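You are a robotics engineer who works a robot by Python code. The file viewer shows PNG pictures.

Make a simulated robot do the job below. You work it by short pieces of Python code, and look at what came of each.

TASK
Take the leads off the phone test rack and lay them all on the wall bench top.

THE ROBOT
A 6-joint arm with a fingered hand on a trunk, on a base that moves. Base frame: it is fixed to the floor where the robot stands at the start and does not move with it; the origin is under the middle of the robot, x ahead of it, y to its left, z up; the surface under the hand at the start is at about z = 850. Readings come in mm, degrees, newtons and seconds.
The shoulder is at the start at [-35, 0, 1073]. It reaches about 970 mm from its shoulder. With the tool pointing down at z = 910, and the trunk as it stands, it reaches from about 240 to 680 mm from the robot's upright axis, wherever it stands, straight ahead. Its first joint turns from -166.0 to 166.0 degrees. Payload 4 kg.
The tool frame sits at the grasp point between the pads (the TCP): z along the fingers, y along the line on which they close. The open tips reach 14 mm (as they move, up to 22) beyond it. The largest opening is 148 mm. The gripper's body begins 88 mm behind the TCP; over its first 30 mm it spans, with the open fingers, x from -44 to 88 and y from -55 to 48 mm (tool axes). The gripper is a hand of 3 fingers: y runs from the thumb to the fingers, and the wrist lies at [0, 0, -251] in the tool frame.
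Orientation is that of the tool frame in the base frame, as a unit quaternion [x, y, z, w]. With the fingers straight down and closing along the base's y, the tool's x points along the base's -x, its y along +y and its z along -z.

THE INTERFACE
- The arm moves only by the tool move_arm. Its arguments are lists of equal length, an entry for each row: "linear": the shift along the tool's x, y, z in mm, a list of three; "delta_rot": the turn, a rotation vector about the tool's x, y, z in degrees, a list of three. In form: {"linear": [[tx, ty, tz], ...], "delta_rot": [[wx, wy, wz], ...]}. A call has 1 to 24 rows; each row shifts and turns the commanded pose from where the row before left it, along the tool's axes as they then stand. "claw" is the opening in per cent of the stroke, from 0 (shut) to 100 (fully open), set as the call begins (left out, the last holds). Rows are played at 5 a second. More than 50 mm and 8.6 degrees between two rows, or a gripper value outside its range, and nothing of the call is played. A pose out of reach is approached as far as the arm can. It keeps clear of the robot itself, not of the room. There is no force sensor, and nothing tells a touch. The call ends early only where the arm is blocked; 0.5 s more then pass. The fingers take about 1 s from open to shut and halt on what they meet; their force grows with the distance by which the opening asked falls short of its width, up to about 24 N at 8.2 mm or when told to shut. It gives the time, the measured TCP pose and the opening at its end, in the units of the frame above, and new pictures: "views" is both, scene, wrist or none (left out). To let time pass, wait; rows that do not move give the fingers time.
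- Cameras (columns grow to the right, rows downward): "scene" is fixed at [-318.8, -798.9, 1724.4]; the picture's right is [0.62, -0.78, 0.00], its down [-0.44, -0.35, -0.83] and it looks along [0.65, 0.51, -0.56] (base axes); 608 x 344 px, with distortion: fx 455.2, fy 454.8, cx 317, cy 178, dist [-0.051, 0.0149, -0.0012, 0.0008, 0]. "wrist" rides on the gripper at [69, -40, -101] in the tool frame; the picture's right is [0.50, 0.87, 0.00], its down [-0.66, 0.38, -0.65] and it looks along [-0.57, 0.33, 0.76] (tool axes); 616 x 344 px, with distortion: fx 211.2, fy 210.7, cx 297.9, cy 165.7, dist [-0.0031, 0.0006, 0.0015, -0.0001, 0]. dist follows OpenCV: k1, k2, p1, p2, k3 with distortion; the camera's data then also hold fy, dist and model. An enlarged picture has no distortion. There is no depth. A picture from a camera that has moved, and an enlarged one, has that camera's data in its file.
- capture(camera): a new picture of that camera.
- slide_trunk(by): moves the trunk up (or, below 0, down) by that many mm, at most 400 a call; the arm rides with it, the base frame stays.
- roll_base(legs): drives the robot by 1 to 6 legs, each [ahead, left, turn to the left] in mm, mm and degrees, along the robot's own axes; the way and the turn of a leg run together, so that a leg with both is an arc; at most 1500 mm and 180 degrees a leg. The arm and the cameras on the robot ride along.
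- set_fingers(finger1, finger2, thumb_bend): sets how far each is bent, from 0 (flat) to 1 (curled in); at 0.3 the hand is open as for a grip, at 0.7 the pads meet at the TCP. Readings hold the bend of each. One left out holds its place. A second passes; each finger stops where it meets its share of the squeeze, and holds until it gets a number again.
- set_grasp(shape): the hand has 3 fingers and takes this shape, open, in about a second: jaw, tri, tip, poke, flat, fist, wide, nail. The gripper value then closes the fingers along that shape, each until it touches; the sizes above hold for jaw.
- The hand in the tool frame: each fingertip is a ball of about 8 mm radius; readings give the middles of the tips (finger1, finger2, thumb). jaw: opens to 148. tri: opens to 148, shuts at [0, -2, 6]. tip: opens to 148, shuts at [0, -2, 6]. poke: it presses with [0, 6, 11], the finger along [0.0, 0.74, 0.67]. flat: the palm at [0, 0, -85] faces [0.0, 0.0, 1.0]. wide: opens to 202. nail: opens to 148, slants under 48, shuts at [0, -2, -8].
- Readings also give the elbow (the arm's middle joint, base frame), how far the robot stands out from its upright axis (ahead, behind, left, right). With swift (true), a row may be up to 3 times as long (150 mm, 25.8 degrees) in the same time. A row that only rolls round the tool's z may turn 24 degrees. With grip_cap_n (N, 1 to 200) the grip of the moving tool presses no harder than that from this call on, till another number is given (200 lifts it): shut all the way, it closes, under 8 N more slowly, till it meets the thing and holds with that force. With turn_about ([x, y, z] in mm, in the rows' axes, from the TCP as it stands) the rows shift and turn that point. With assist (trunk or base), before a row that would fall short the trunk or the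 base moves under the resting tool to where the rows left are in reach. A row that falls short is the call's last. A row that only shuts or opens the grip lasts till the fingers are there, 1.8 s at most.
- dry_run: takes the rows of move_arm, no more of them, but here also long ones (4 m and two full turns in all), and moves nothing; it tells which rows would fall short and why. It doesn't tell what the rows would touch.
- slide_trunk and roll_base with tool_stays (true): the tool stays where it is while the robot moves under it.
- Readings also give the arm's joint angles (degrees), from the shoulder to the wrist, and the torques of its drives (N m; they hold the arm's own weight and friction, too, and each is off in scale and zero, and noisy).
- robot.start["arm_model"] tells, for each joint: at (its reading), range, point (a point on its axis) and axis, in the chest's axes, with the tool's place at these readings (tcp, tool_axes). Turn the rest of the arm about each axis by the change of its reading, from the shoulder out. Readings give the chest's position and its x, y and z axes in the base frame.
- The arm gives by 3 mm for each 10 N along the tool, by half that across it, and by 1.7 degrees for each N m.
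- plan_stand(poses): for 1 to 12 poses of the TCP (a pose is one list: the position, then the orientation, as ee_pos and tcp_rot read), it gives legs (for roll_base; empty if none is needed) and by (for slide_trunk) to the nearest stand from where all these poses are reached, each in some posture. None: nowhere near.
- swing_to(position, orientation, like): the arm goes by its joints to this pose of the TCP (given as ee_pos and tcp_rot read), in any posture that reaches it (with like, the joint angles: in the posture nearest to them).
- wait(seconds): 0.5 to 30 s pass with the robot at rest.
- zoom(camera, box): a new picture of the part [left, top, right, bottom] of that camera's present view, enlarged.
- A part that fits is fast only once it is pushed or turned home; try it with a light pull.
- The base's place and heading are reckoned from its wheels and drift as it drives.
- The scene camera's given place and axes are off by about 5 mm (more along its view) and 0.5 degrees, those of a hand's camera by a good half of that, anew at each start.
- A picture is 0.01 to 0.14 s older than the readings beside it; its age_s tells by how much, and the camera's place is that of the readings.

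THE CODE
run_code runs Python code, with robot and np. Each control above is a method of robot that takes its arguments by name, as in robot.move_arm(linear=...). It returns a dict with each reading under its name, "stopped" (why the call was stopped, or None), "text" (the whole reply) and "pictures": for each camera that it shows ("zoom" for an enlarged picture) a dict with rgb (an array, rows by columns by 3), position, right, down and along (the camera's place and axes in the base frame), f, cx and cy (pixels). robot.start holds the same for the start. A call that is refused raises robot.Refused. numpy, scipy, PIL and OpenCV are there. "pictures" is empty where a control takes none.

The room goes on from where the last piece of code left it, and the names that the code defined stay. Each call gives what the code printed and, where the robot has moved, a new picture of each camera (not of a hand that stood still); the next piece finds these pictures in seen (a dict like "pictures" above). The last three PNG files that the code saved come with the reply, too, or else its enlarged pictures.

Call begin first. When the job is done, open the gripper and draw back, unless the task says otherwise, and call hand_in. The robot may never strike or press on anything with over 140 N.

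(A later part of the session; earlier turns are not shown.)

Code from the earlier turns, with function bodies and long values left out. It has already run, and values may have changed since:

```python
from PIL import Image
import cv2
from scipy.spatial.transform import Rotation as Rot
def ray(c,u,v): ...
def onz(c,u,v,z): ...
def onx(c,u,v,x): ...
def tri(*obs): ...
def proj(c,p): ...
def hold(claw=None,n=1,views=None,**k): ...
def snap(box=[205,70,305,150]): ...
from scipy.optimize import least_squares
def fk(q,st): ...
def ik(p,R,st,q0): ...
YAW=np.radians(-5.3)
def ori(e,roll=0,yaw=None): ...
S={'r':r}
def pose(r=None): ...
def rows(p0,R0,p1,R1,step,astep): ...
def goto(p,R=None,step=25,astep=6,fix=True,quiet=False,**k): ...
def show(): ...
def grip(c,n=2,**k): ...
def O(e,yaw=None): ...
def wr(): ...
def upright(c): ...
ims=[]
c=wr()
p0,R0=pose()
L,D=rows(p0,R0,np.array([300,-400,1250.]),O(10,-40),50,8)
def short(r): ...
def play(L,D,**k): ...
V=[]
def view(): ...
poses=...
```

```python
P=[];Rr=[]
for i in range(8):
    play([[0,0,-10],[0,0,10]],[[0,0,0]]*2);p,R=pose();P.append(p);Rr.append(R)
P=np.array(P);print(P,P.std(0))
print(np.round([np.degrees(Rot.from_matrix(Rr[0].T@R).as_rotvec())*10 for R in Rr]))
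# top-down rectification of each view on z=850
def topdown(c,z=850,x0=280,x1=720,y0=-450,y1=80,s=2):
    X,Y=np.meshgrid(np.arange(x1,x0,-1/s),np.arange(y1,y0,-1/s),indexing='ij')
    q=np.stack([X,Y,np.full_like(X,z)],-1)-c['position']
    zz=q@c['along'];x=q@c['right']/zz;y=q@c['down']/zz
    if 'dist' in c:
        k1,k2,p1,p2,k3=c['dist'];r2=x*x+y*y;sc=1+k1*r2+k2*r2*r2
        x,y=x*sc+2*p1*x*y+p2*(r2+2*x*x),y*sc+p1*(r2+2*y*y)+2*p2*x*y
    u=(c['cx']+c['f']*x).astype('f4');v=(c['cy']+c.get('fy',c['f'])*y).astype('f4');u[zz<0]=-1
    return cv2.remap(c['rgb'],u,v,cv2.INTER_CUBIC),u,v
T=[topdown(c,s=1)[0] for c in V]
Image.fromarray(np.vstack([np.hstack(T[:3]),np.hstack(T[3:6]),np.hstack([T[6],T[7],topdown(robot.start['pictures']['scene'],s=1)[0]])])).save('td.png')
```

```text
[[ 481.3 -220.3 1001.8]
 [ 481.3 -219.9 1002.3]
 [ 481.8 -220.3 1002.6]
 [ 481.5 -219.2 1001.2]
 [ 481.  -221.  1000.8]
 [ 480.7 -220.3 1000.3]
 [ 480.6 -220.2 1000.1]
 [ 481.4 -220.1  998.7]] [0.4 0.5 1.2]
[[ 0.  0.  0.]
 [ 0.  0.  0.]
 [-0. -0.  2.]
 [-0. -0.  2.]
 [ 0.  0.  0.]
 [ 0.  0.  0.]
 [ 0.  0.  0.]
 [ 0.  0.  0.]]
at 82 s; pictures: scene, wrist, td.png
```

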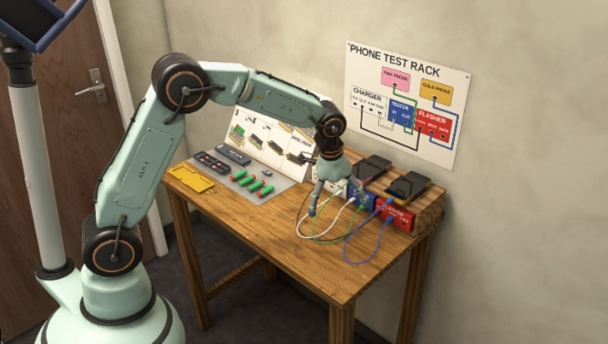

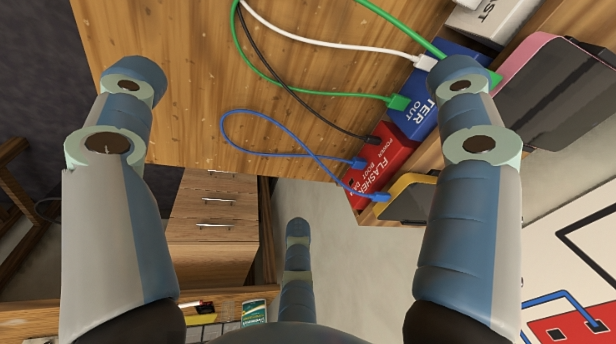

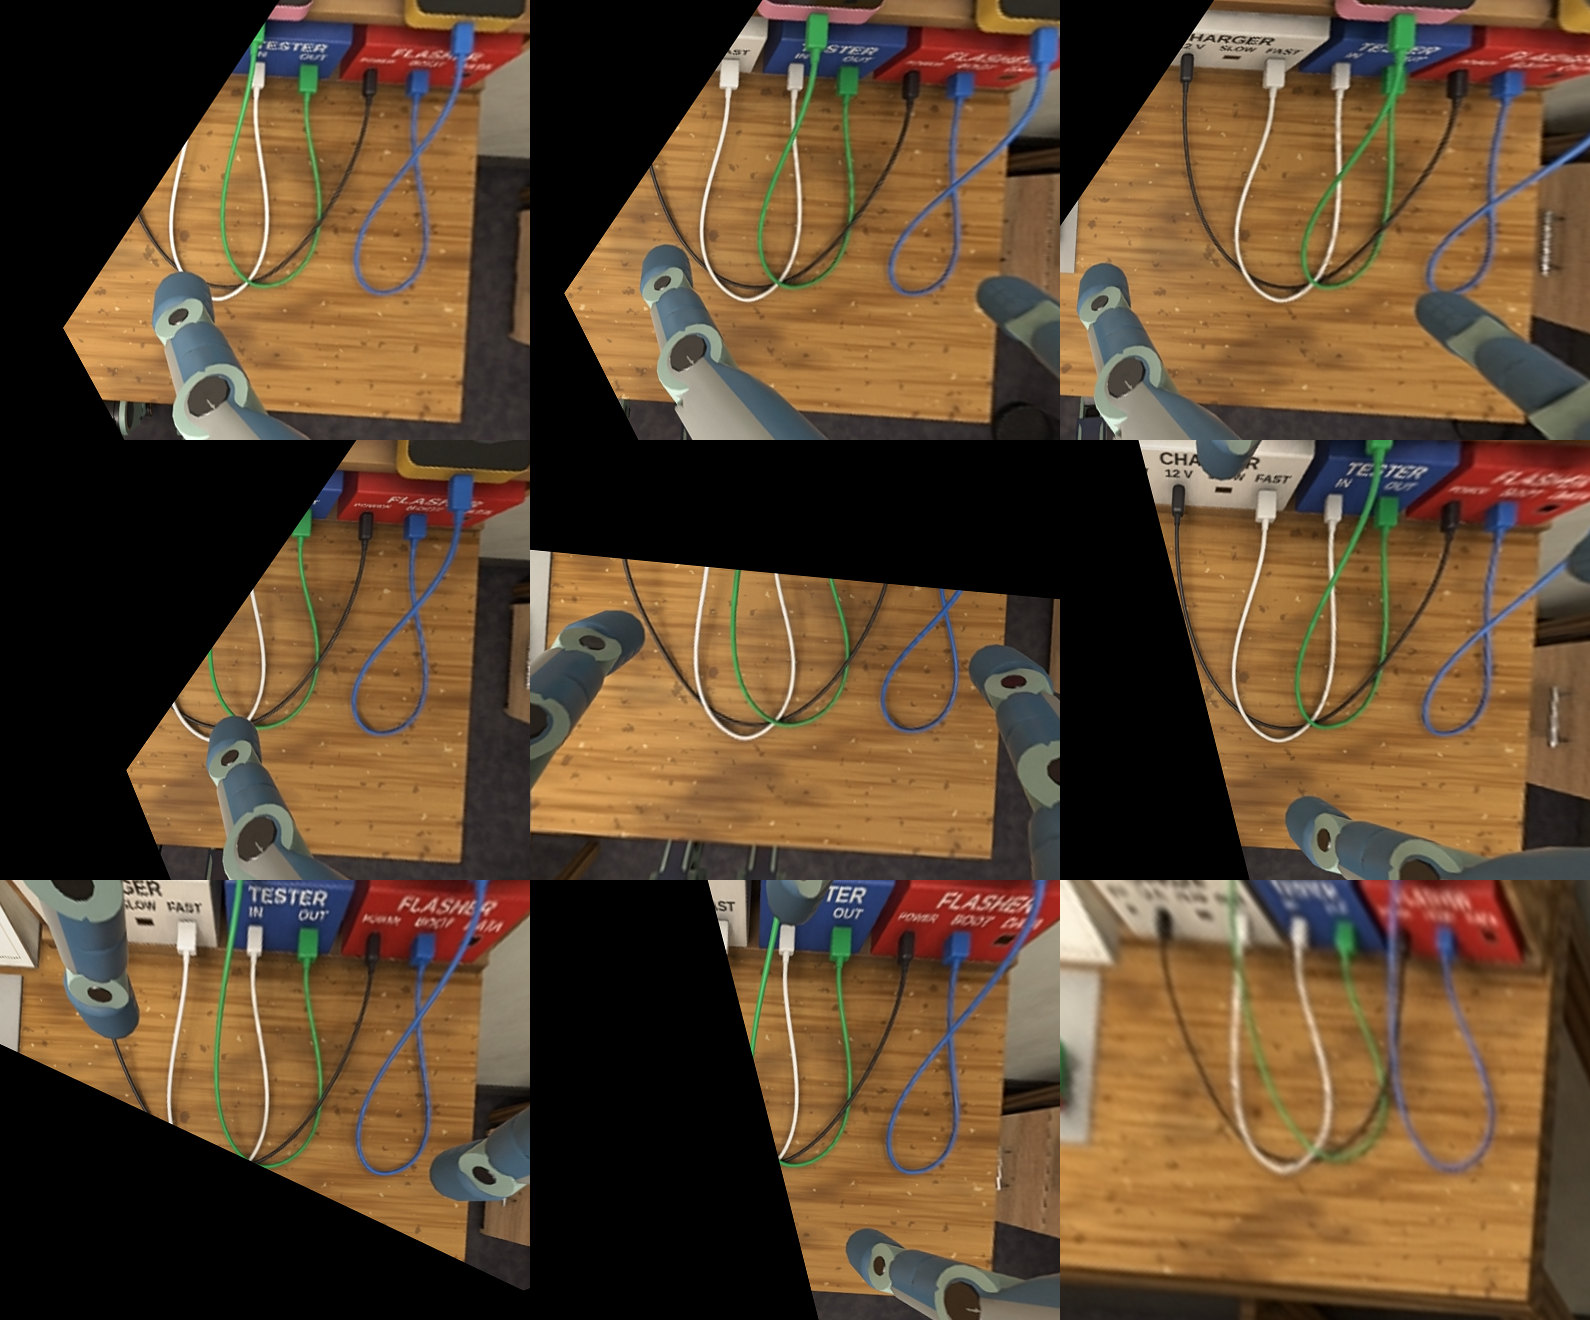

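```python
def woodmask(im):
    h=cv2.cvtColor(im,cv2.COLOR_RGB2HSV)
    m=((h[...,0]>8)&(h[...,0]<24)&(h[...,1]>95)&(h[...,2]>50)).astype('u1')
    m=cv2.morphologyEx(m,cv2.MORPH_CLOSE,np.ones((3,3),'u1'))
    return m
def hp(im):
    g=cv2.cvtColor(im,cv2.COLOR_RGB2GRAY).astype('f4');return cv2.GaussianBlur(g,(0,0),1.2)-cv2.GaussianBlur(g,(0,0),6)
def match_all(V):
    TD=[topdown(c,x0=320,x1=610,y0=-380,y1=20,s=2) for c in V]
    H=[hp(t[0]) for t in TD];Mk=[cv2.erode(woodmask(t[0]),np.ones((37,37),'u1'),borderValue=0) for t in TD]
    out=[];h=14;sr=14
    for i in range(len(V)):
        pts=cv2.goodFeaturesToTrack(H[i],60,0.05,20,mask=Mk[i],blockSize=7)
        if pts is None: continue
        for j in range(len(V)):
            if j==i: continue
            for x,y in pts[:,0].astype(int):
                if not Mk[j][y,x] or min(x,y)<h+sr or y>=H[j].shape[0]-h-sr-1 or x>=H[j].shape[1]-h-sr-1: continue
                R=cv2.matchTemplate(H[j][y-h-sr:y+h+sr+1,x-h-sr:x+h+sr+1],H[i][y-h:y+h+1,x-h:x+h+1],cv2.TM_CCOEFF_NORMED)
                _,mx,_,(a,b)=cv2.minMaxLoc(R)
                if mx<0.75 or not(0<a<2*sr and 0<b<2*sr): continue
                da=(R[b,a-1]-R[b,a+1])/(2*(R[b,a-1]-2*R[b,a]+R[b,a+1]));db=(R[b-1,a]-R[b+1,a])/(2*(R[b-1,a]-2*R[b,a]+R[b+1,a]))
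                xx,yy=float(x+a+da-sr),float(y+b+db-sr)
                g=lambda A:cv2.getRectSubPix(A,(1,1),(xx,yy))[0,0]
                out.append((i,j,TD[i][1][y,x],TD[i][2][y,x],g(TD[j][1]),g(TD[j][2])))
    return np.array(out)
MT=match_all(V);print(MT.shape,np.bincount(MT[:,0].astype(int)))
def und(c,uv):
    K=np.array([[c['f'],0,c['cx']],[0,c['fy'],c['cy']],[0,0,1]],float)
    p=cv2.undistortPoints(uv.reshape(-1,1,2).astype(float),K,np.array(c['dist'],float))[:,0];return np.c_[p,np.ones(len(p))]
def fit(V,MT):
    n=len(V);I=MT[:,0].astype(int);J=MT[:,1].astype(int);a=und(V[0],MT[:,2:4]);b=und(V[0],MT[:,4:6])
    P0=np.array([c['position'] for c in V]);R0=np.array([np.c_[c['right'],c['down'],c['along']] for c in V])
    def f(x):
        dt,dr,z=x[:3],x[3:6],x[6];e=x[7:].reshape(n,6)
        P=P0+R0@dt+e[:,:3];R=Rot.from_rotvec(np.radians(e[:,3:])).as_matrix()@R0@Rot.from_rotvec(np.radians(dr)).as_matrix()
        def hit(I,a):
            d=np.einsum('nij,nj->ni',R[I],a);return (P[I]+d*((z-P[I,2])/d[:,2])[:,None])[:,:2]
        res=(hit(I,a)-hit(J,b)).ravel()/0.5
        res=np.sign(res)*np.sqrt(2*np.log1p(res**2/2))
        return np.r_[res,dt/2.5,dr/0.3,(e[:,:3]/0.7).ravel(),(e[:,3:]/0.12).ravel()]
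    s=least_squares(f,np.r_[np.zeros(6),850,np.zeros(6*n)])
    cov=np.linalg.inv(s.jac.T@s.jac)
    return s,np.sqrt(np.diag(cov))
s,sd=fit(V,MT)
print(np.round(s.x[:7],2).tolist(),np.round(sd[:7],2).tolist());print(np.round(s.x[7:].reshape(-1,6),2).tolist());print(np.median(abs(s.fun[:2*len(MT)]))*.5)
```

```text
(1461, 6) [212 198 127 227 173 198 150 176]
[1.27, 0.65, 4.05, 0.08, -0.03, -0.0, 851.46] [0.44, 0.89, 1.29, 0.05, 0.1, 0.13, 1.71]
[[0.59, 0.48, 0.98, 0.12, -0.03, 0.05], [0.28, -0.05, 0.19, 0.02, 0.05, 0.16], [0.03, -0.33, -1.69, -0.02, 0.01, -0.08], [-0.4, 0.44, -0.55, -0.02, -0.11, -0.01], [-0.35, -0.26, 0.01, -0.03, 0.05, 0.05], [0.38, -0.73, 0.9, 0.01, -0.06, -0.05], [0.28, 0.1, -0.6, -0.1, -0.0, -0.02], [-0.8, 0.36, 0.76, -0.05, -0.02, -0.04]]
0.0780603796409377
at 82 s; pictures: none, as the robot has not moved
```

```python
CP={'p':P.mean(0),'R':Rot.from_matrix(np.array(Rr)).mean().as_matrix()}
ERR=[]
def goto(p=None,R=None,step=25,astep=6,quiet=False,**k):
    p=CP['p'] if p is None else np.array(p,float);R=CP['R'] if R is None else R
    L,D=rows(CP['p'],CP['R'],p,R,step,astep)
    try: r=play(L,D,**k)
    except RuntimeError:
        CP['p'],CP['R']=pose();raise
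    CP['p'],CP['R']=p.copy(),R.copy()
    pm,Rm=pose();e=np.r_[pm-p,np.degrees(Rot.from_matrix(Rm@R.T).as_rotvec())];ERR.append(e)
    if not quiet: print('t',r['time'],'cmd',p,'err',e,'q',r['joint angles'],'gap',r['finger_gap'])
    return r
for p,R in [([500,-45,1020],O(60)),([540,-45,985],O(35)),([560,-120,990],O(35)),([550,-200,990],O(35)),([540,-270,990],O(35)),([540,-150,1010],ori(30,-180))]:
    goto(p,R);view()
Image.fromarray(np.vstack([np.hstack([V[i]['rgb'],V[i+1]['rgb']]) for i in range(8,14,2)])).save('survey.png')
```

```text
t 84.3 cmd [ 500.  -45. 1020.] err [ 1.8  0.2  0.3  0.1 -0.2  0.2] q [5.1, 3.5, 0.0, 116.7, 2.1, 19.9, 58.6] gap 147.5
t 86.1 cmd [540. -45. 985.] err [ 0.  -2.  -1.  -0.1 -0.  -0.3] q [4.3, 11.0, 0.0, 129.7, 1.7, -25.4, 59.8] gap 147.5
t 87.8 cmd [ 560. -120.  990.] err [ 0.3 -2.1  0.1 -0.   0.1 -0.2] q [15.2, 13.8, 0.0, 123.6, -23.7, -23.6, 78.5] gap 147.5
t 89.4 cmd [ 550. -200.  990.] err [ 0.8 -0.1 -0.1 -0.  -0.  -0.2] q [26.4, 16.3, 0.0, 120.2, -46.1, -27.3, 94.3] gap 147.5
t 91.0 cmd [ 540. -270.  990.] err [-0.3 -1.1 -0.2 -0.  -0.  -0.2] q [35.4, 19.9, 0.0, 115.1, -61.4, -31.4, 104.4] gap 147.5
t 94.1 cmd [ 540. -150. 1010.] err [ 0.4  0.6 -1.  -0.2  0.1 -0.2] q [20.6, 11.6, 0.0, 127.7, -28.7, -31.5, 20.4] gap 147.5
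at 95 s; pictures: scene, wrist, survey.png
```

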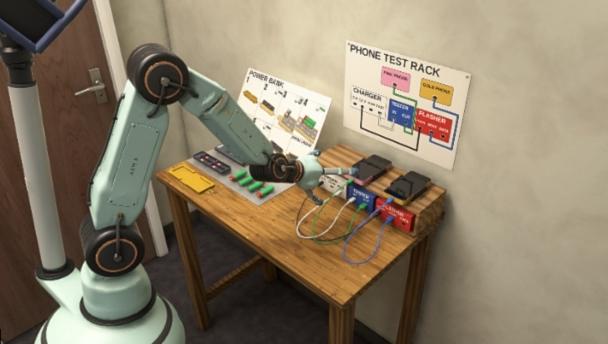

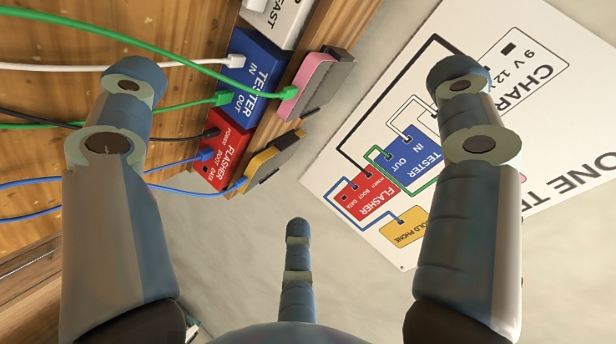

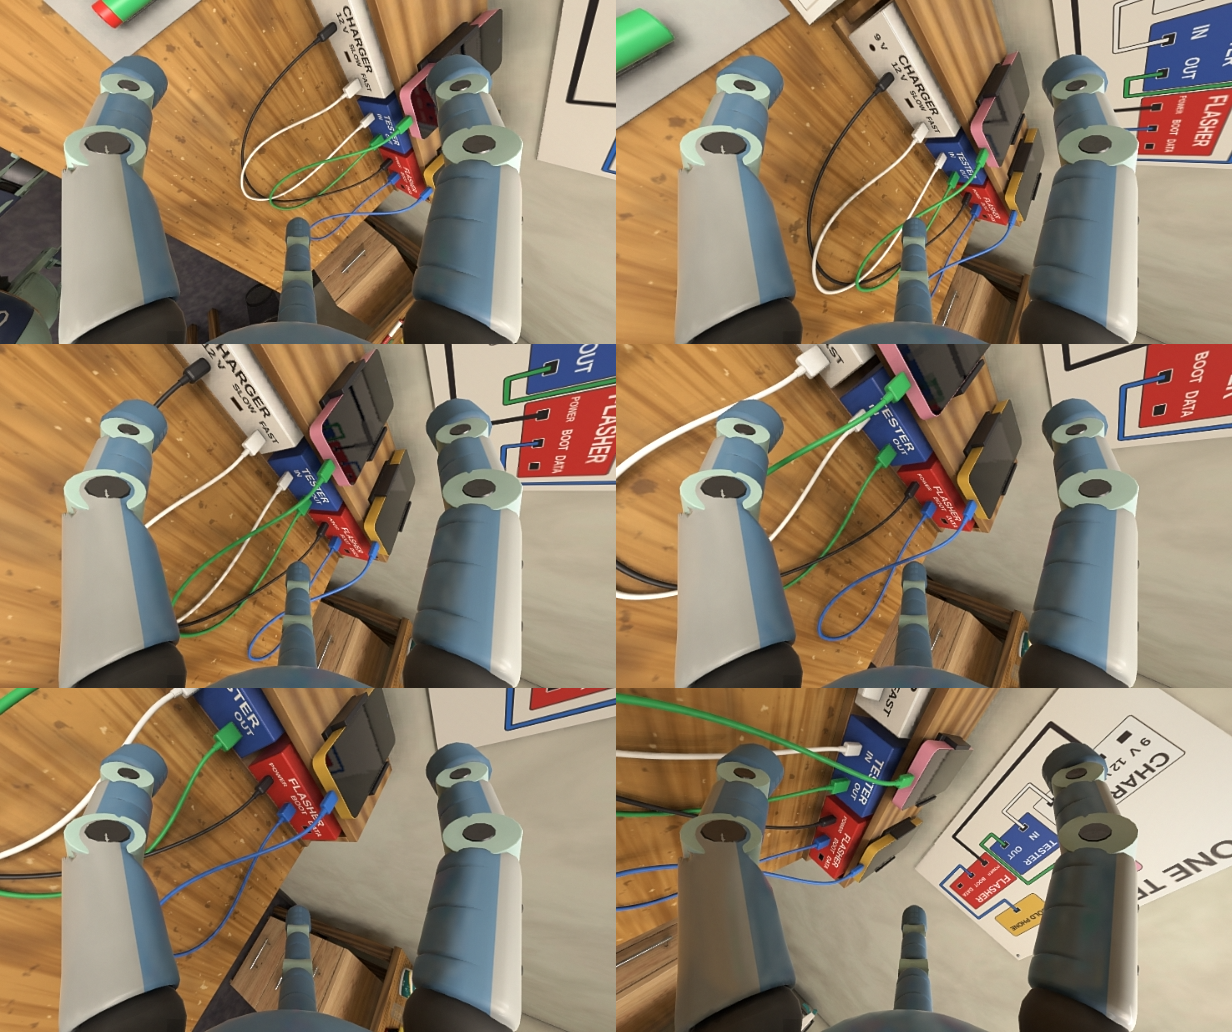

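```python
MT=match_all(V);s,sd=fit(V,MT)
print(np.round(s.x[:7],2).tolist(),np.round(sd[:7],2).tolist());print(np.round(s.x[7:].reshape(-1,6),2).tolist())
CAL=s.x.copy();ZT=CAL[6]
def corr(c,e=np.zeros(6)):
    c=dict(c);R0=np.c_[c['right'],c['down'],c['along']]
    c['position']=c['position']+R0@CAL[:3]+e[:3]
    R=Rot.from_rotvec(np.radians(e[3:])).as_matrix()@R0@Rot.from_rotvec(np.radians(CAL[3:6])).as_matrix()
    c['right'],c['down'],c['along']=R.T;return c
VC=[corr(c,CAL[7:].reshape(-1,6)[i]) for i,c in enumerate(V)]
# plug colour blobs: crops for manual picking
guess={'bk12':(651,-45,875),'whF':(642,-123,876),'whI':(637,-182,878),'grO':(632,-226,878),'bkP':(626,-283,879),'blB':(624,-325,880),'blP':(624,-319,948),'grP':(636,-195,948)}
def crop(c,p,half=22,S_=5):
    u,v=proj(c,p);Mx=np.array([[S_,0,-(u-half)*S_],[0,S_,-(v-half)*S_]],float)
    return cv2.warpAffine(c['rgb'],Mx,(2*half*S_,2*half*S_),flags=cv2.INTER_CUBIC)
rowsim=[]
for i in [2,3,5,6,10,11]:
    ims=[]
    for k,p in guess.items():
        im=crop(VC[i],p,22,4).copy();cv2.drawMarker(im,(88,88),(255,0,255),cv2.MARKER_CROSS,12,1);cv2.putText(im,f'{k} {i}',(2,12),0,.45,(255,255,0),1);ims.append(im)
    rowsim.append(np.hstack(ims))
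Image.fromarray(np.vstack(rowsim)).save('crops.png')
```

```text
[1.56, 0.31, 4.96, 0.1, -0.09, 0.11, 851.01] [0.32, 0.4, 0.58, 0.04, 0.05, 0.07, 0.72]
[[0.49, 0.48, 0.76, 0.1, 0.01, 0.04], [0.33, -0.15, 0.08, -0.01, 0.09, 0.16], [0.18, -0.46, -1.73, -0.05, 0.03, -0.08], [-0.52, 0.55, -0.6, -0.04, -0.08, -0.01], [0.02, -0.37, 0.04, -0.0, 0.07, 0.05], [0.46, -1.0, 0.93, 0.0, -0.05, -0.05], [0.3, -0.02, -0.7, -0.16, -0.0, -0.02], [-1.0, 0.41, 0.74, -0.08, -0.01, -0.03], [-0.43, -0.45, -0.02, 0.01, -0.07, 0.03], [0.06, -0.18, -0.07, 0.04, -0.03, -0.03], [-0.15, 0.1, -1.11, -0.0, -0.03, 0.01], [0.12, 0.73, 1.04, 0.09, -0.14, 0.01], [-0.67, -0.08, 0.57, 0.0, -0.03, 0.04], [0.8, 0.45, 0.07, -0.03, -0.02, -0.0]]
at 95 s; pictures: crops.png
```

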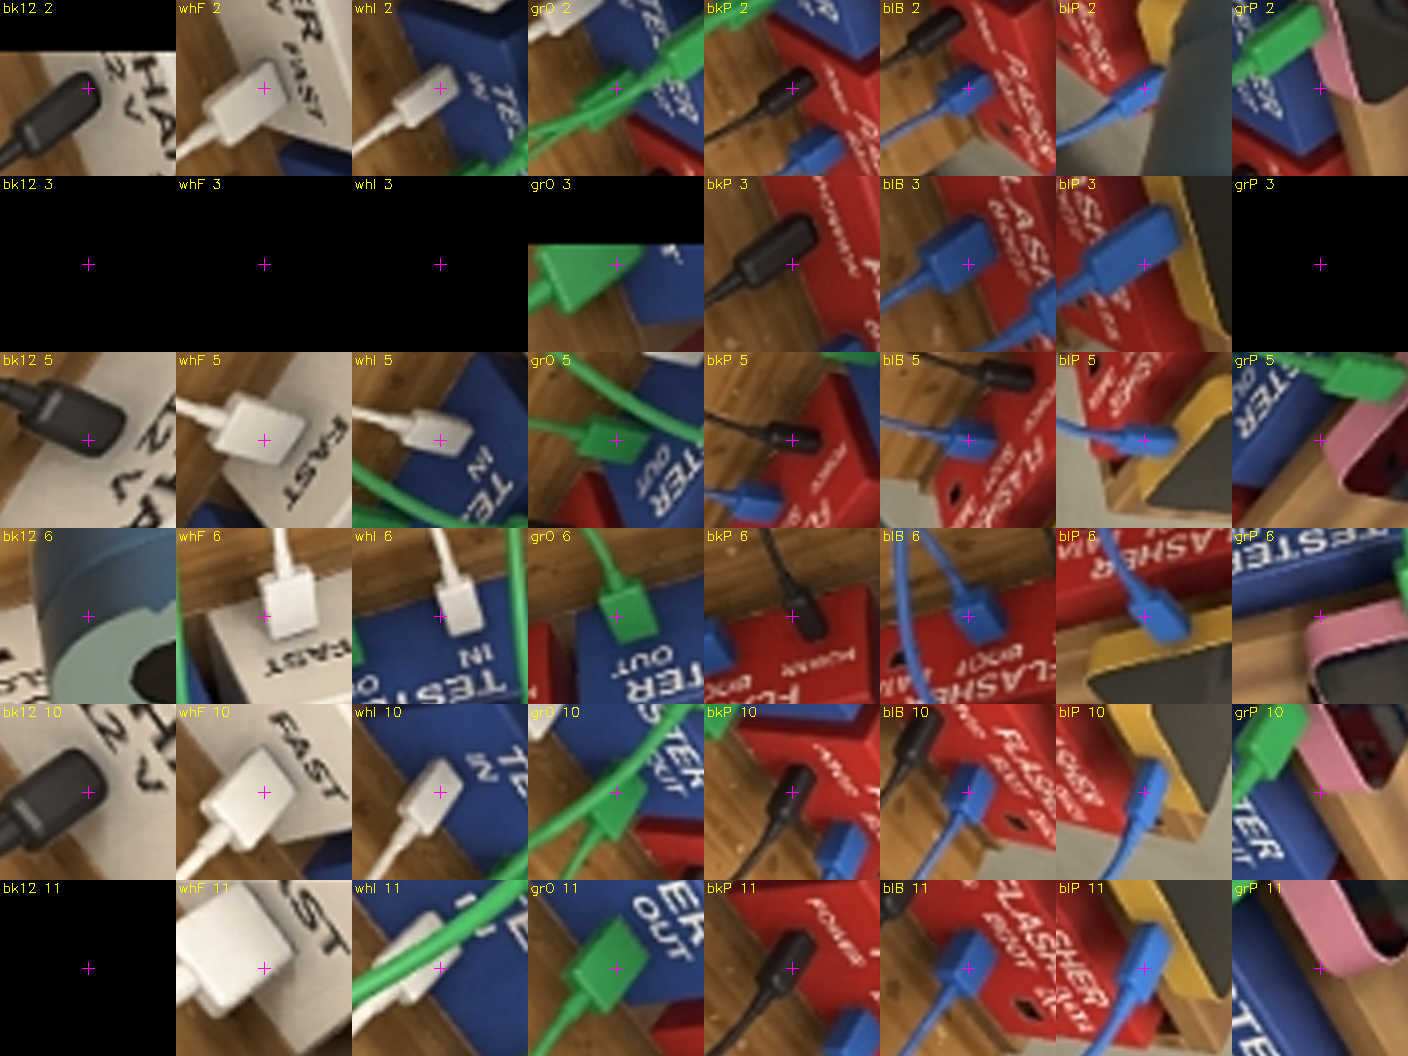

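```python
picks={'bk12':[(60,112),(74,418),(58,797)],'whF':[(246,103),(258,430),(290,605),(250,798)],'whI':[(426,95),(436,433),(460,606),(431,798)],
'grO':[(606,96),(612,442),(628,610),(606,967)],'bkP':[(788,93),(778,253),(789,438),(806,612),(791,795),(784,964)],
'blB':[(966,95),(958,254),(967,442),(978,617),(968,794),(962,965)],'blP':[(1133,251),(1146,440),(1160,618),(1146,790),(1143,958)],'grP':[(1287,38),(1364,377),(1272,735)]}
vi=[2,3,5,6,10,11];PL={}
for k,ps in picks.items():
    obs=[]
    for x,y in ps:
        c=VC[vi[y//176]];u,v=proj(c,guess[k]);obs.append((c,u+(x%176-88)/4,v+(y%176-88)/4))
    PL[k],e=tri(*obs);print(k,PL[k],e)
low=np.array([PL[k] for k in ['bk12','whF','whI','grO','bkP','blB']])
print('yaw',-np.degrees(np.arctan(np.polyfit(low[:,1],low[:,0],1)[0])))
def rackaxes():
    return np.array([np.cos(YAW),np.sin(YAW),0]),np.array([-np.sin(YAW),np.cos(YAW),0]),np.array([0,0,1.])
SZ={'bk12':(22,10,10),'bkP':(22,10,10),'whF':(20,16,8),'grO':(20,16,8),'whI':(20,12,6.5),'blP':(20,12,6.5),'grP':(20,12,6.5),'blB':(20,14,12)}
def drawbox(im,f,p,sz,col=(255,0,255)):
    a,l,u=rackaxes()
    import itertools
    cs=list(itertools.product([-1,1],repeat=3))
    for c1 in cs:
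        for c2 in cs:
            if sum(abs(np.array(c1)-c2))==2 and c1<c2:
                P1,P2=[f(p+a*c[0]*sz[0]/2+l*c[1]*sz[1]/2+u*c[2]*sz[2]/2) for c in (c1,c2)]
                cv2.line(im,tuple(int(round(t*8)) for t in P1),tuple(int(round(t*8)) for t in P2),col,1,cv2.LINE_AA,3)
rowsim=[]
for i in vi:
    ims=[]
    for k,p in PL.items():
        im=crop(VC[i],p,22,4).copy();uv=proj(VC[i],p);drawbox(im,lambda q:(proj(VC[i],q)-uv)*4+88,p,SZ[k]);ims.append(im)
    rowsim.append(np.hstack(ims))
Image.fromarray(np.vstack(rowsim)).save('crops.png')
```

```text
bk12 [636.3 -42.4 886.4] [0.3 0.6 0.2]
whF [ 629.6 -116.6  888.7] [0.1 0.2 0.4 0.3]
whI [ 627.5 -173.9  887.6] [0.3 0.2 0.1 0.4]
grO [ 624. -219.  887.] [0.7 1.1 0.3 0.2]
bkP [ 620.4 -274.4  886.6] [0.8 1.  0.9 0.8 0.  0.7]
blB [ 619.  -315.7  888.2] [1.2 1.  0.7 0.6 0.9 1.5]
blP [ 620.8 -309.9  953.1] [0.4 0.7 0.4 0.3 0.7]
grP [ 629.1 -165.   953.5] [0.3 0.6 0.8]
yaw -3.5946742938969365
at 95 s; pictures: crops.png
```

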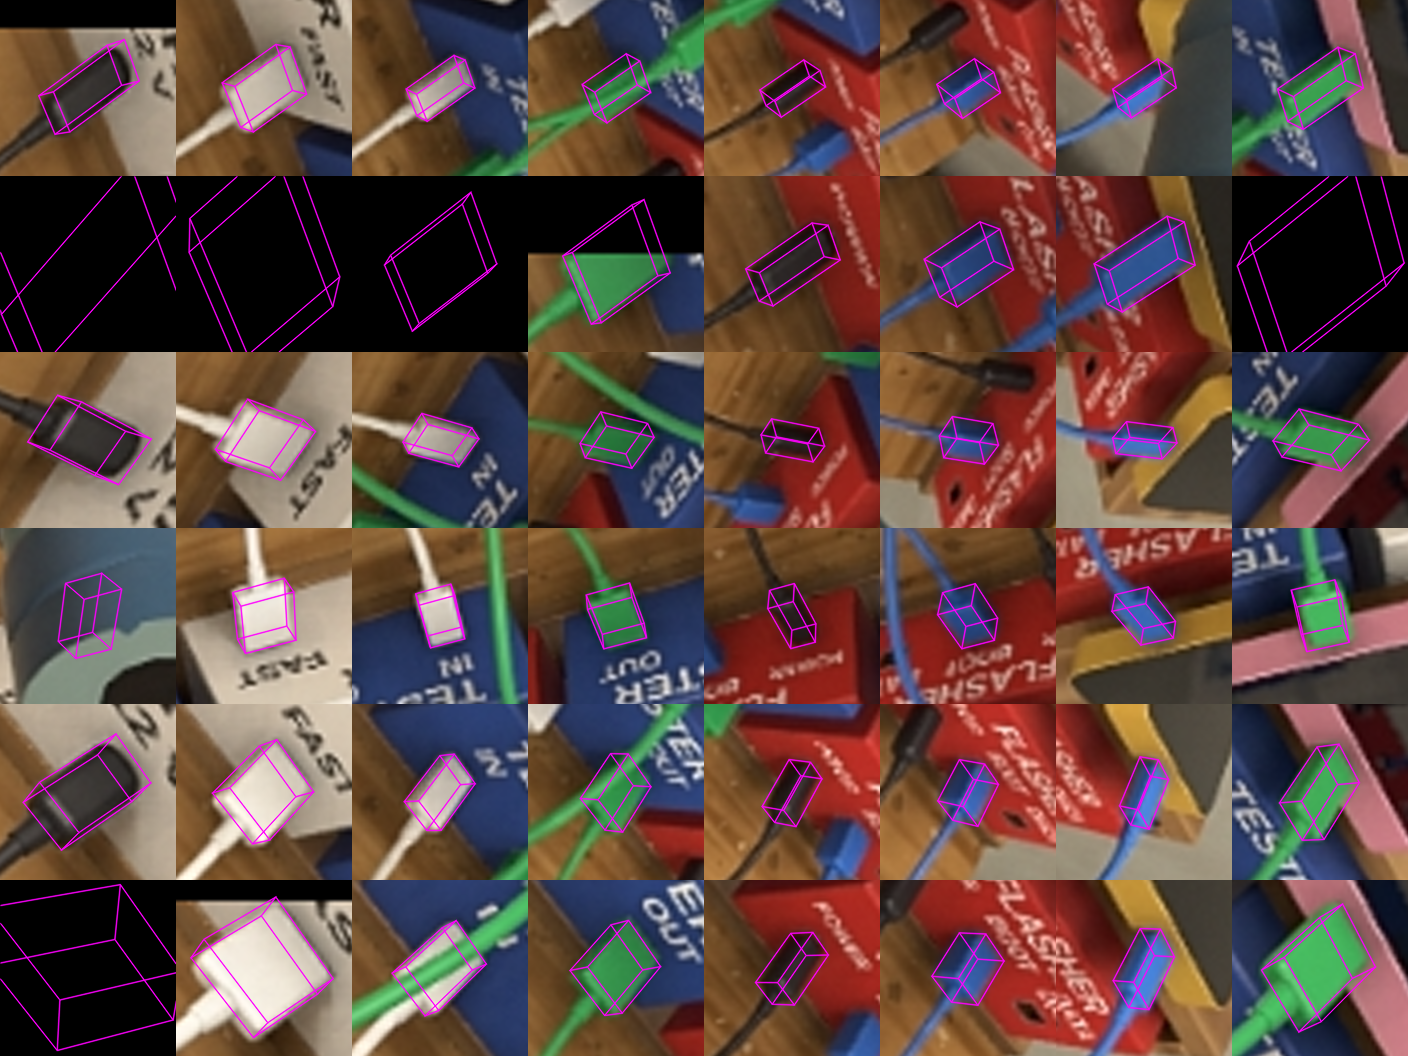

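```python
YAW=np.radians(-3.5)
A,Lf,U=rackaxes()
def tcp_for(g,R): return g-6*R[:,2]
grip(20)
goto([540,-200,1010],O(35))
R=O(18);g=PL['blP']-4*A
goto(tcp_for(g,R)-50*A+35*U,R)
def look(box=None,sbox=None,name='look.png',marks=()):
    robot.wait(seconds=0.5)
    box=box or [198,90,398,202]
    z=robot.zoom(camera='wrist',box=box)['pictures']['zoom'];im=z['rgb'].copy();cz=corr(z)
    for k in marks: drawbox(im,lambda q:proj(cz,q),PL[k],SZ[k])
    u,v=proj(robot.start['pictures']['scene'],CP['p'])
    sb=sbox or [int(u-62),int(v-35),int(u+48),int(v+27)]
    s_=robot.zoom(camera='scene',box=sb)['pictures']['zoom']['rgb']
    Image.fromarray(np.hstack([im[:344],s_[:344]])).save(name);return cz
cz=look(marks=['blP','blB','bkP'])
```

```text
claw 20 gap 28.5 tips [[19.5, 11.2, 5.5], [-19.2, 11.4, 6.3], [0.3, -22.4, 5.1]] p [540.4, -149.5, 1008.9]
t 99.5 cmd [ 540. -200. 1010.] err [ 0.5  0.5 -0.8  0.2 -0.2  0.1] q [28.1, 13.4, 0.0, 120.7, -55.0, -27.7, 101.3] gap 29.1
t 101.0 cmd [ 561.2 -306.3  990. ] err [-1.  -0.9  1.7 -0.2 -0.3 -0.2] q [39.6, 29.6, 0.0, 113.0, -46.7, -53.2, 86.9] gap 29.1
at 101 s; pictures: scene, wrist, look.png
```

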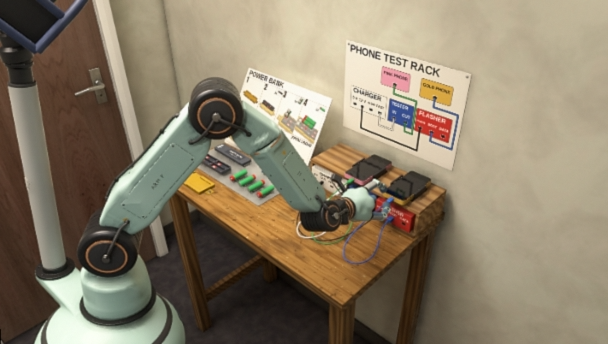

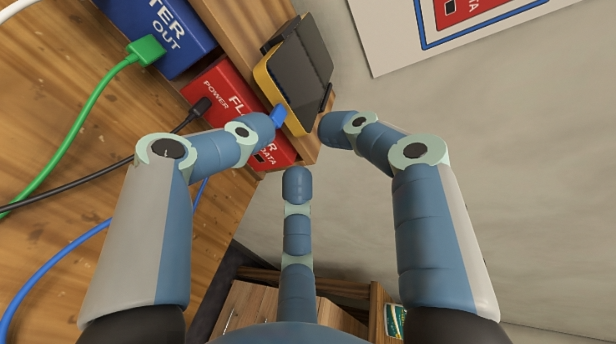

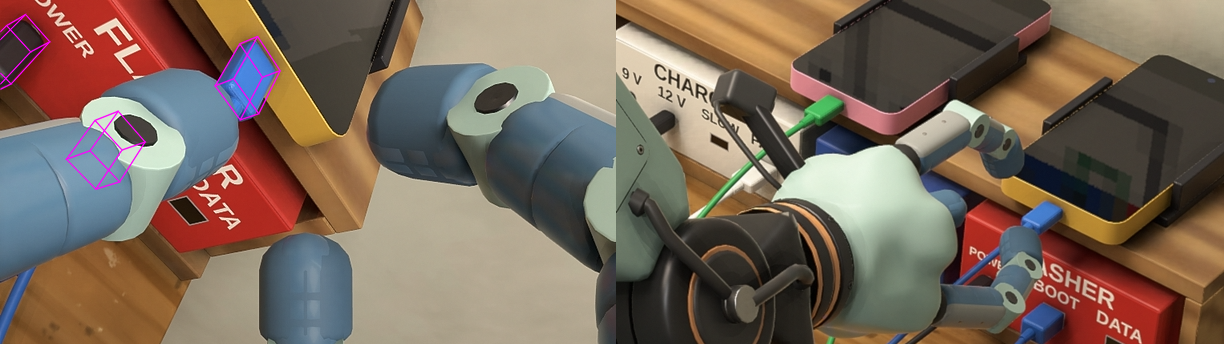

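```python
def look(box=None,sbox=None,name='look.png',marks=(),tips=True):
    r=robot.wait(seconds=0.5);S['r']=r
    box=box or [218,100,378,190]
    z=robot.zoom(camera='wrist',box=box)['pictures']['zoom'];im=z['rgb'].copy();cz=corr(z)
    for k in marks: drawbox(im,lambda q:proj(cz,q),PL[k],SZ[k])
    p,R=pose()
    if tips:
      for t in r['fingertips']:
        w=p+R@np.array(t);uv=proj(cz,w);rad=8*cz['f']/((w-cz['position'])@cz['along'])
        cv2.circle(im,(int(uv[0]),int(uv[1])),int(rad),(255,255,0),1,cv2.LINE_AA)
    u,v=proj(robot.start['pictures']['scene'],CP['p'])
    sb=sbox or [int(u-55),int(v-31),int(u+48),int(v+27)]
    s_=robot.zoom(camera='scene',box=sb)['pictures']['zoom']['rgb']
    Image.fromarray(np.hstack([im[:344],s_[:344]])).save(name);return cz
def tipsrel(k):
    p,R=pose();B=np.c_[A,Lf,U]
    print('tips rel plug (along,left,up):',[(B.T@(p+R@np.array(t)-PL[k])).round(1).tolist() for t in S['r']['fingertips']])
goto(tcp_for(g,R)-22*A+3*U,R,step=12)
cz=look(marks=['blP'],name='l1.png');tipsrel('blP')
goto(tcp_for(g,R)-4*A-1*U,R,step=6)
cz=look(marks=['blP'],name='l2.png');tipsrel('blP')
```

```text
t 102.7 cmd [ 589.1 -308.   958. ] err [-0.2 -0.   0.7 -0.2 -0.3 -0.2] q [37.2, 35.5, 0.0, 107.8, -43.5, -52.7, 84.9] gap 29.1
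tips rel plug (along,left,up): [[-19.0, 0.2, 25.4], [-30.1, -20.0, -6.6], [-30.3, 19.5, -6.3]]
t 104.4 cmd [ 607.1 -309.1  954. ] err [ 0.6 -0.3  0.5 -0.2 -0.3 -0.2] q [36.0, 37.3, 0.0, 104.4, -43.1, -51.1, 85.6] gap 29.1
tips rel plug (along,left,up): [[-0.3, -0.0, 21.0], [-11.3, -20.2, -11.0], [-11.6, 19.2, -10.7]]
at 105 s; pictures: scene, wrist, l1.png, l2.png
```

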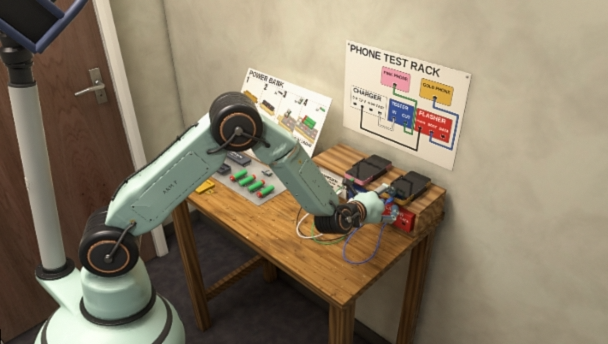

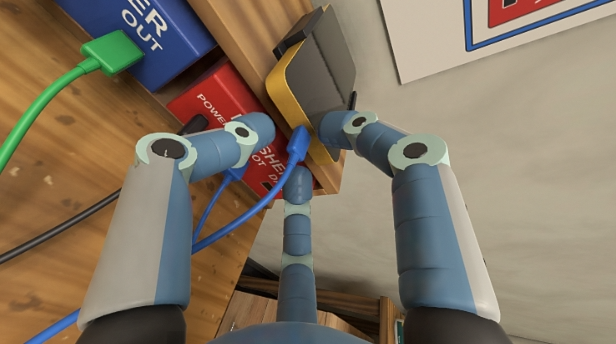

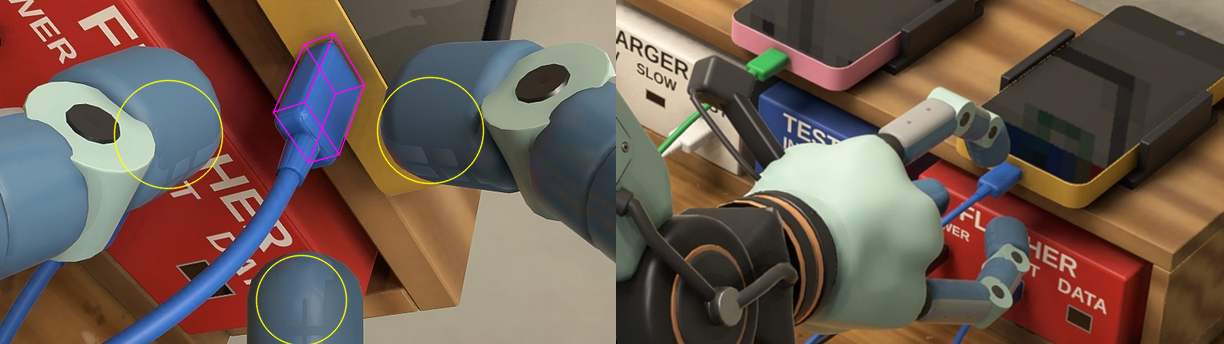

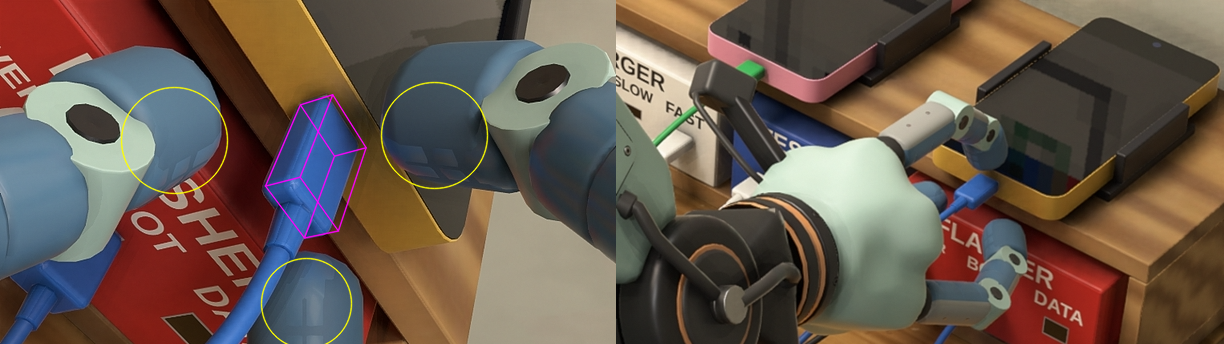

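```python
goto(tcp_for(g,R)-1*A-1*U,R,step=6)
grip(0,5,grip_cap_n=6)
cz=look(marks=['blP'],name='l1.png',tips=False);tipsrel('blP');print(S['r']['text'])
```

```text
t 105.4 cmd [ 610.1 -309.3  954. ] err [-0.3 -0.  -0.4 -0.3 -0.2 -0.1] q [35.7, 37.6, 0.0, 104.0, -42.9, -50.8, 85.7] gap 29.1
claw 0 gap 7.5 tips [[10.5, 6.4, 6.6], [-10.0, 6.0, 5.0], [0.1, -10.0, 5.3]] p [609.9, -309.6, 953.9]
tips rel plug (along,left,up): [[-0.8, -0.5, 10.5], [-7.8, -11.5, -7.2], [-7.3, 8.4, -5.5]]
time: 107.7
ee_pos: [609.9, -309.5, 953.9]
tcp_rot: [0.786, 0.185, 0.564, 0.173]
finger_gap: 7.4
shape: jaw
bend: [0.68, 0.68, 0.68]
fingertips: [[10.5, 6.4, 6.6], [-11.4, 6.4, 5.4], [0.1, -10.0, 5.3]]
joint angles: [35.7, 37.6, 0.0, 103.9, -42.9, -50.8, 85.6]
joint torques: [1.86, -20.71, -0.56, -4.31, 0.21, -0.63, -0.01]
elbow: [219.2, -150.7, 1305.9]
trunk travel left (down, up): [-225.0, 92.0]
robot x, y, heading: [-2.2, 0.5, -0.4]
stands out: [631.0, 302.0, 351.0, 360.0]
chest position: [-64.4, 0.6, 1078.3]
chest axes: [[0.9857, 0.0, -0.1686], [0.0, 1.0, 0.0], [0.1686, 0.0, 0.9857]]
at 108 s; pictures: scene, wrist, l1.png
```

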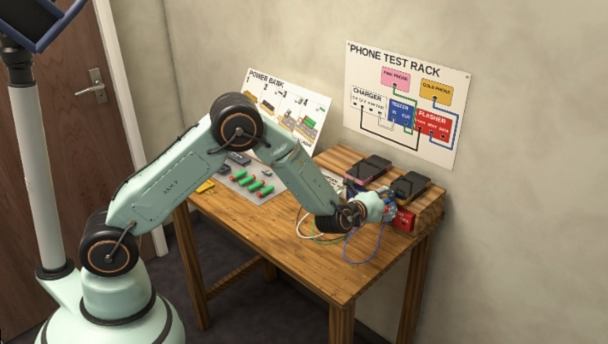

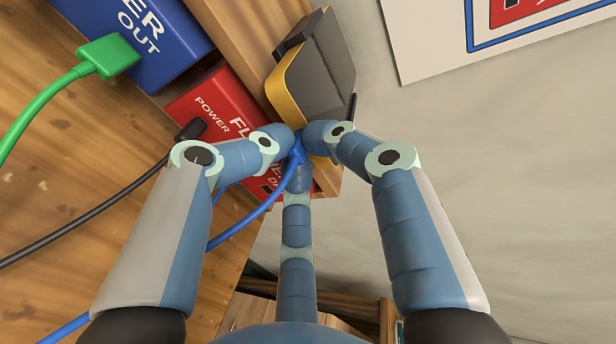

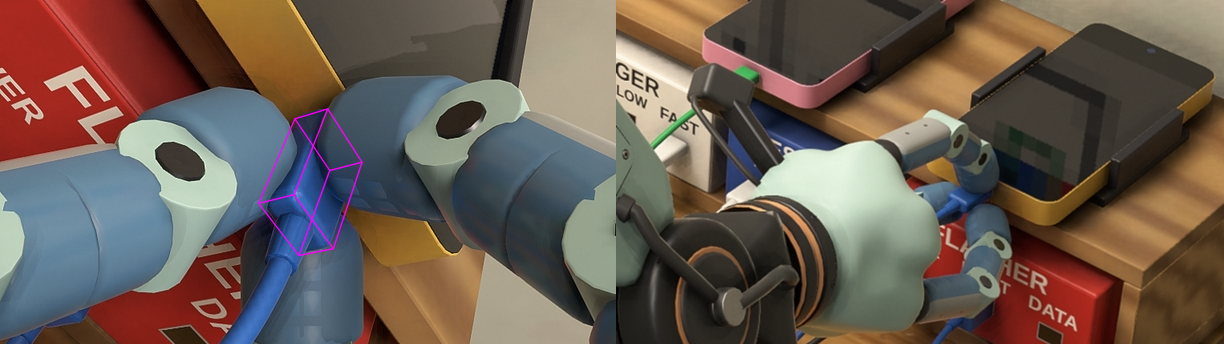

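```python
grip(0,3,grip_cap_n=18)
goto(CP['p']-6*A,step=1.5);tipsrel('blP')
cz=look(marks=['blP'],name='l1.png',tips=False)
goto(CP['p']-16*A,step=2);tipsrel('blP')
cz=look(marks=['blP'],name='l2.png',tips=False)
```

```text
claw 0 gap 7.2 tips [[10.3, 5.2, 5.4], [-8.2, 4.2, 3.9], [-0.5, -6.6, 3.7]] p [611.9, -311.2, 953.7]
t 110.0 cmd [ 604.1 -308.9  954. ] err [ 4.  -0.4 -0.7 -0.4 -0.3 -0.1] q [36.0, 37.3, 0.0, 104.5, -42.8, -51.3, 85.3] gap 6.9
tips rel plug (along,left,up): [[-4.0, -0.8, 9.2], [-9.5, -8.7, -5.9], [-9.7, 4.9, -3.5]]
t 113.5 cmd [ 588.1 -307.9  954. ] err [ 1.3 -1.7  0.  -0.4 -0.2 -0.1] q [37.1, 36.0, 0.0, 107.9, -43.2, -53.0, 84.4] gap 0.0
tips rel plug (along,left,up): [[-22.9, -3.4, 3.5], [-25.1, -5.4, -3.9], [-25.6, 2.1, -3.7]]
at 115 s; pictures: scene, wrist, l1.png, l2.png
```

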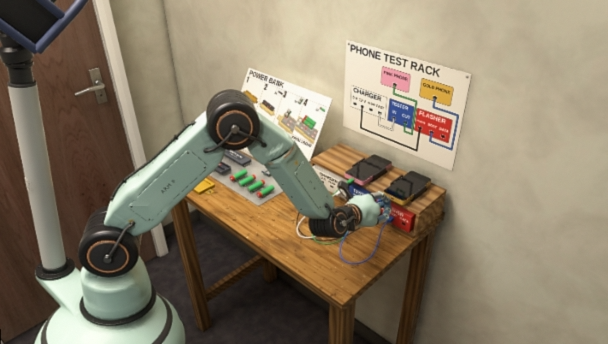

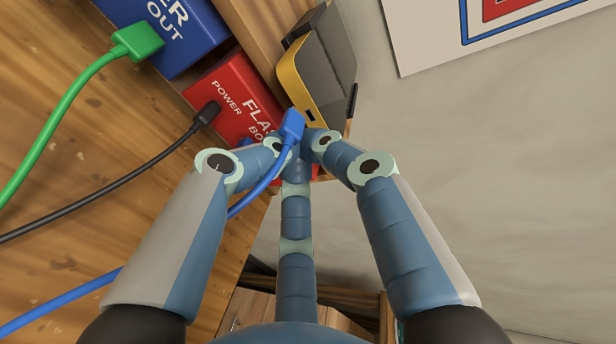

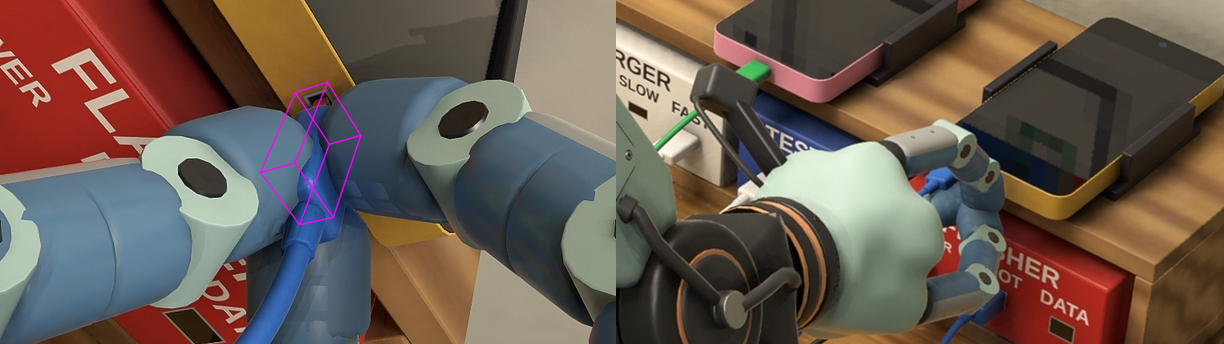

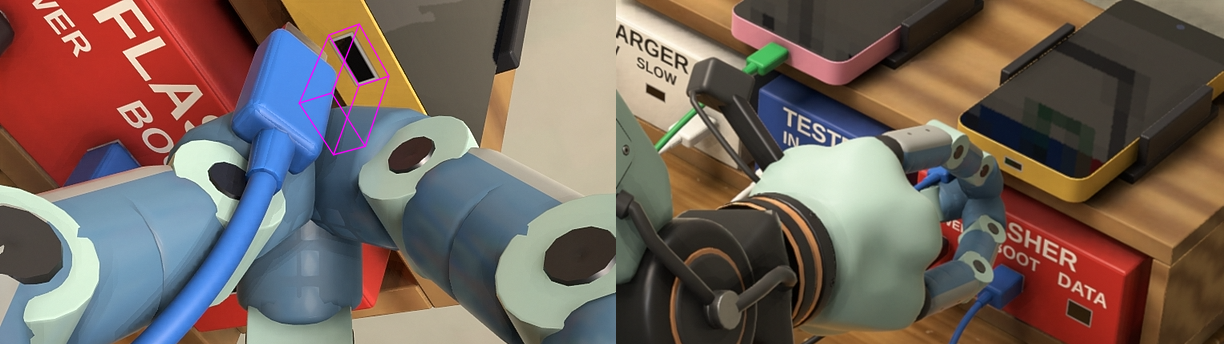

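```python
goto([570,-306,935],O(20),step=5)
cz=look(box=[158,60,438,220],name='l1.png',tips=False)
goto([560,-305,895],O(28),step=5,astep=2)
cz=look(box=[158,60,438,220],name='l2.png',tips=False)
```

```text
t 118.7 cmd [ 570. -306.  935.] err [-0.4  1.1  0.1 -0.3 -0.1 -0.1] q [37.9, 36.2, 0.0, 110.6, -43.5, -53.6, 83.0] gap 0.0
t 122.8 cmd [ 560. -305.  895.] err [ 0.3 -2.3 -0.3 -0.1 -0.1 -0.1] q [37.6, 37.6, 0.0, 109.6, -47.3, -46.4, 85.4] gap 0.0
at 124 s; pictures: scene, wrist, l1.png, l2.png
```

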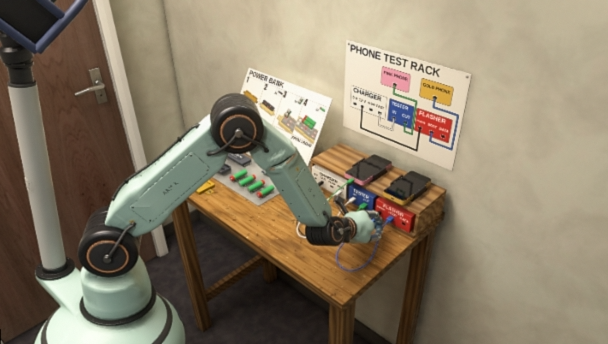

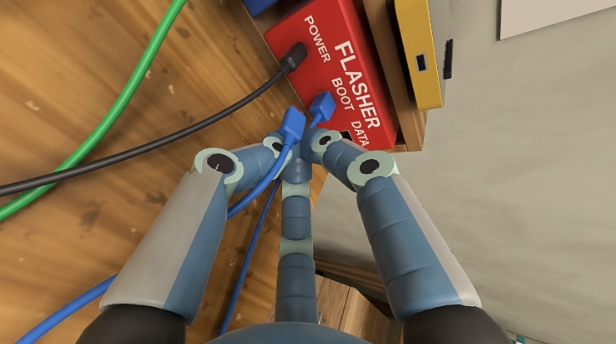

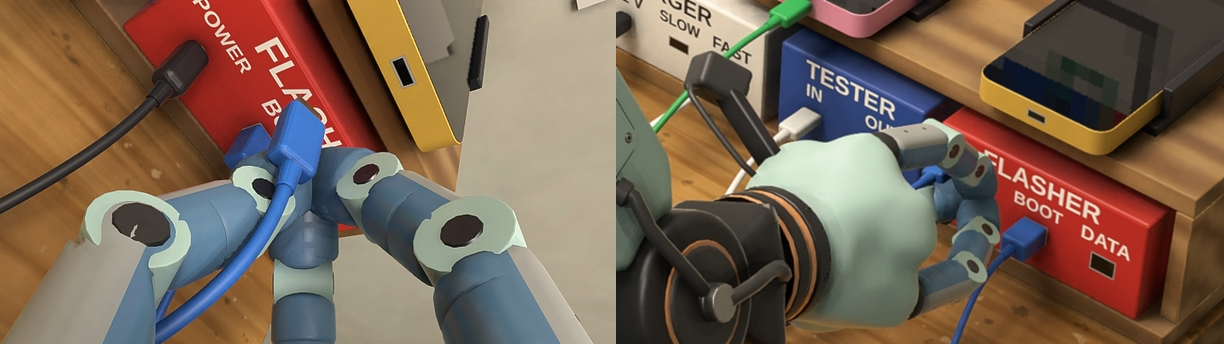

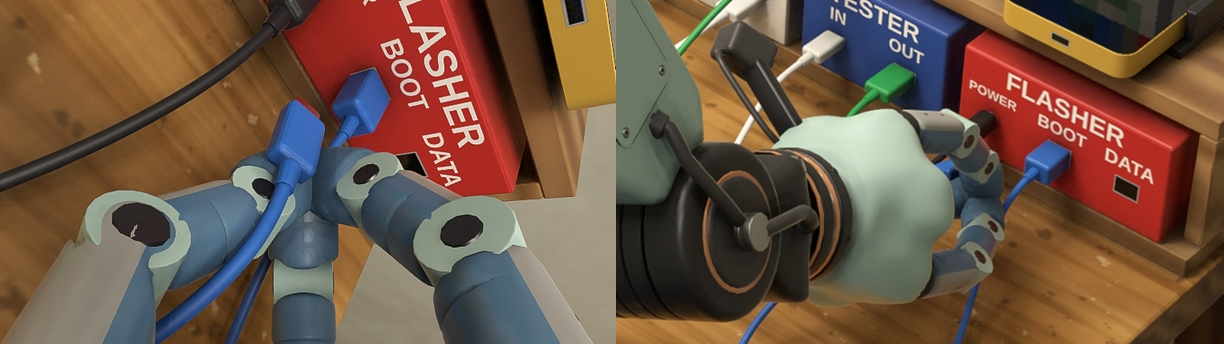

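```python
goto([548,-298,890],O(50),step=5,astep=2.5)
goto([545,-298,879],O(62),step=3,astep=2.5)
cz=look(box=[158,60,438,220],name='l1.png',tips=False)
grip(15,3)
cz=look(box=[158,60,438,220],name='l2.png',tips=False)
```

```text
t 128.4 cmd [ 548. -298.  890.] err [ 0.1  0.2  0.   0.1 -0.2 -0.2] q [34.8, 32.3, 0.0, 102.3, -90.3, -23.8, 129.5] gap 0.0
t 130.1 cmd [ 545. -298.  879.] err [ 0.2 -0.2  0.8 -0.1 -0.2 -0.2] q [32.8, 33.9, 0.0, 94.3, -133.5, -24.9, 172.9] gap 0.0
claw 15 gap 22.1 tips [[16.8, 10.2, 5.9], [-17.4, 10.0, 5.8], [0.3, -19.0, 7.0]] p [545.3, -297.9, 879.9]
at 134 s; pictures: scene, wrist, l1.png, l2.png
```

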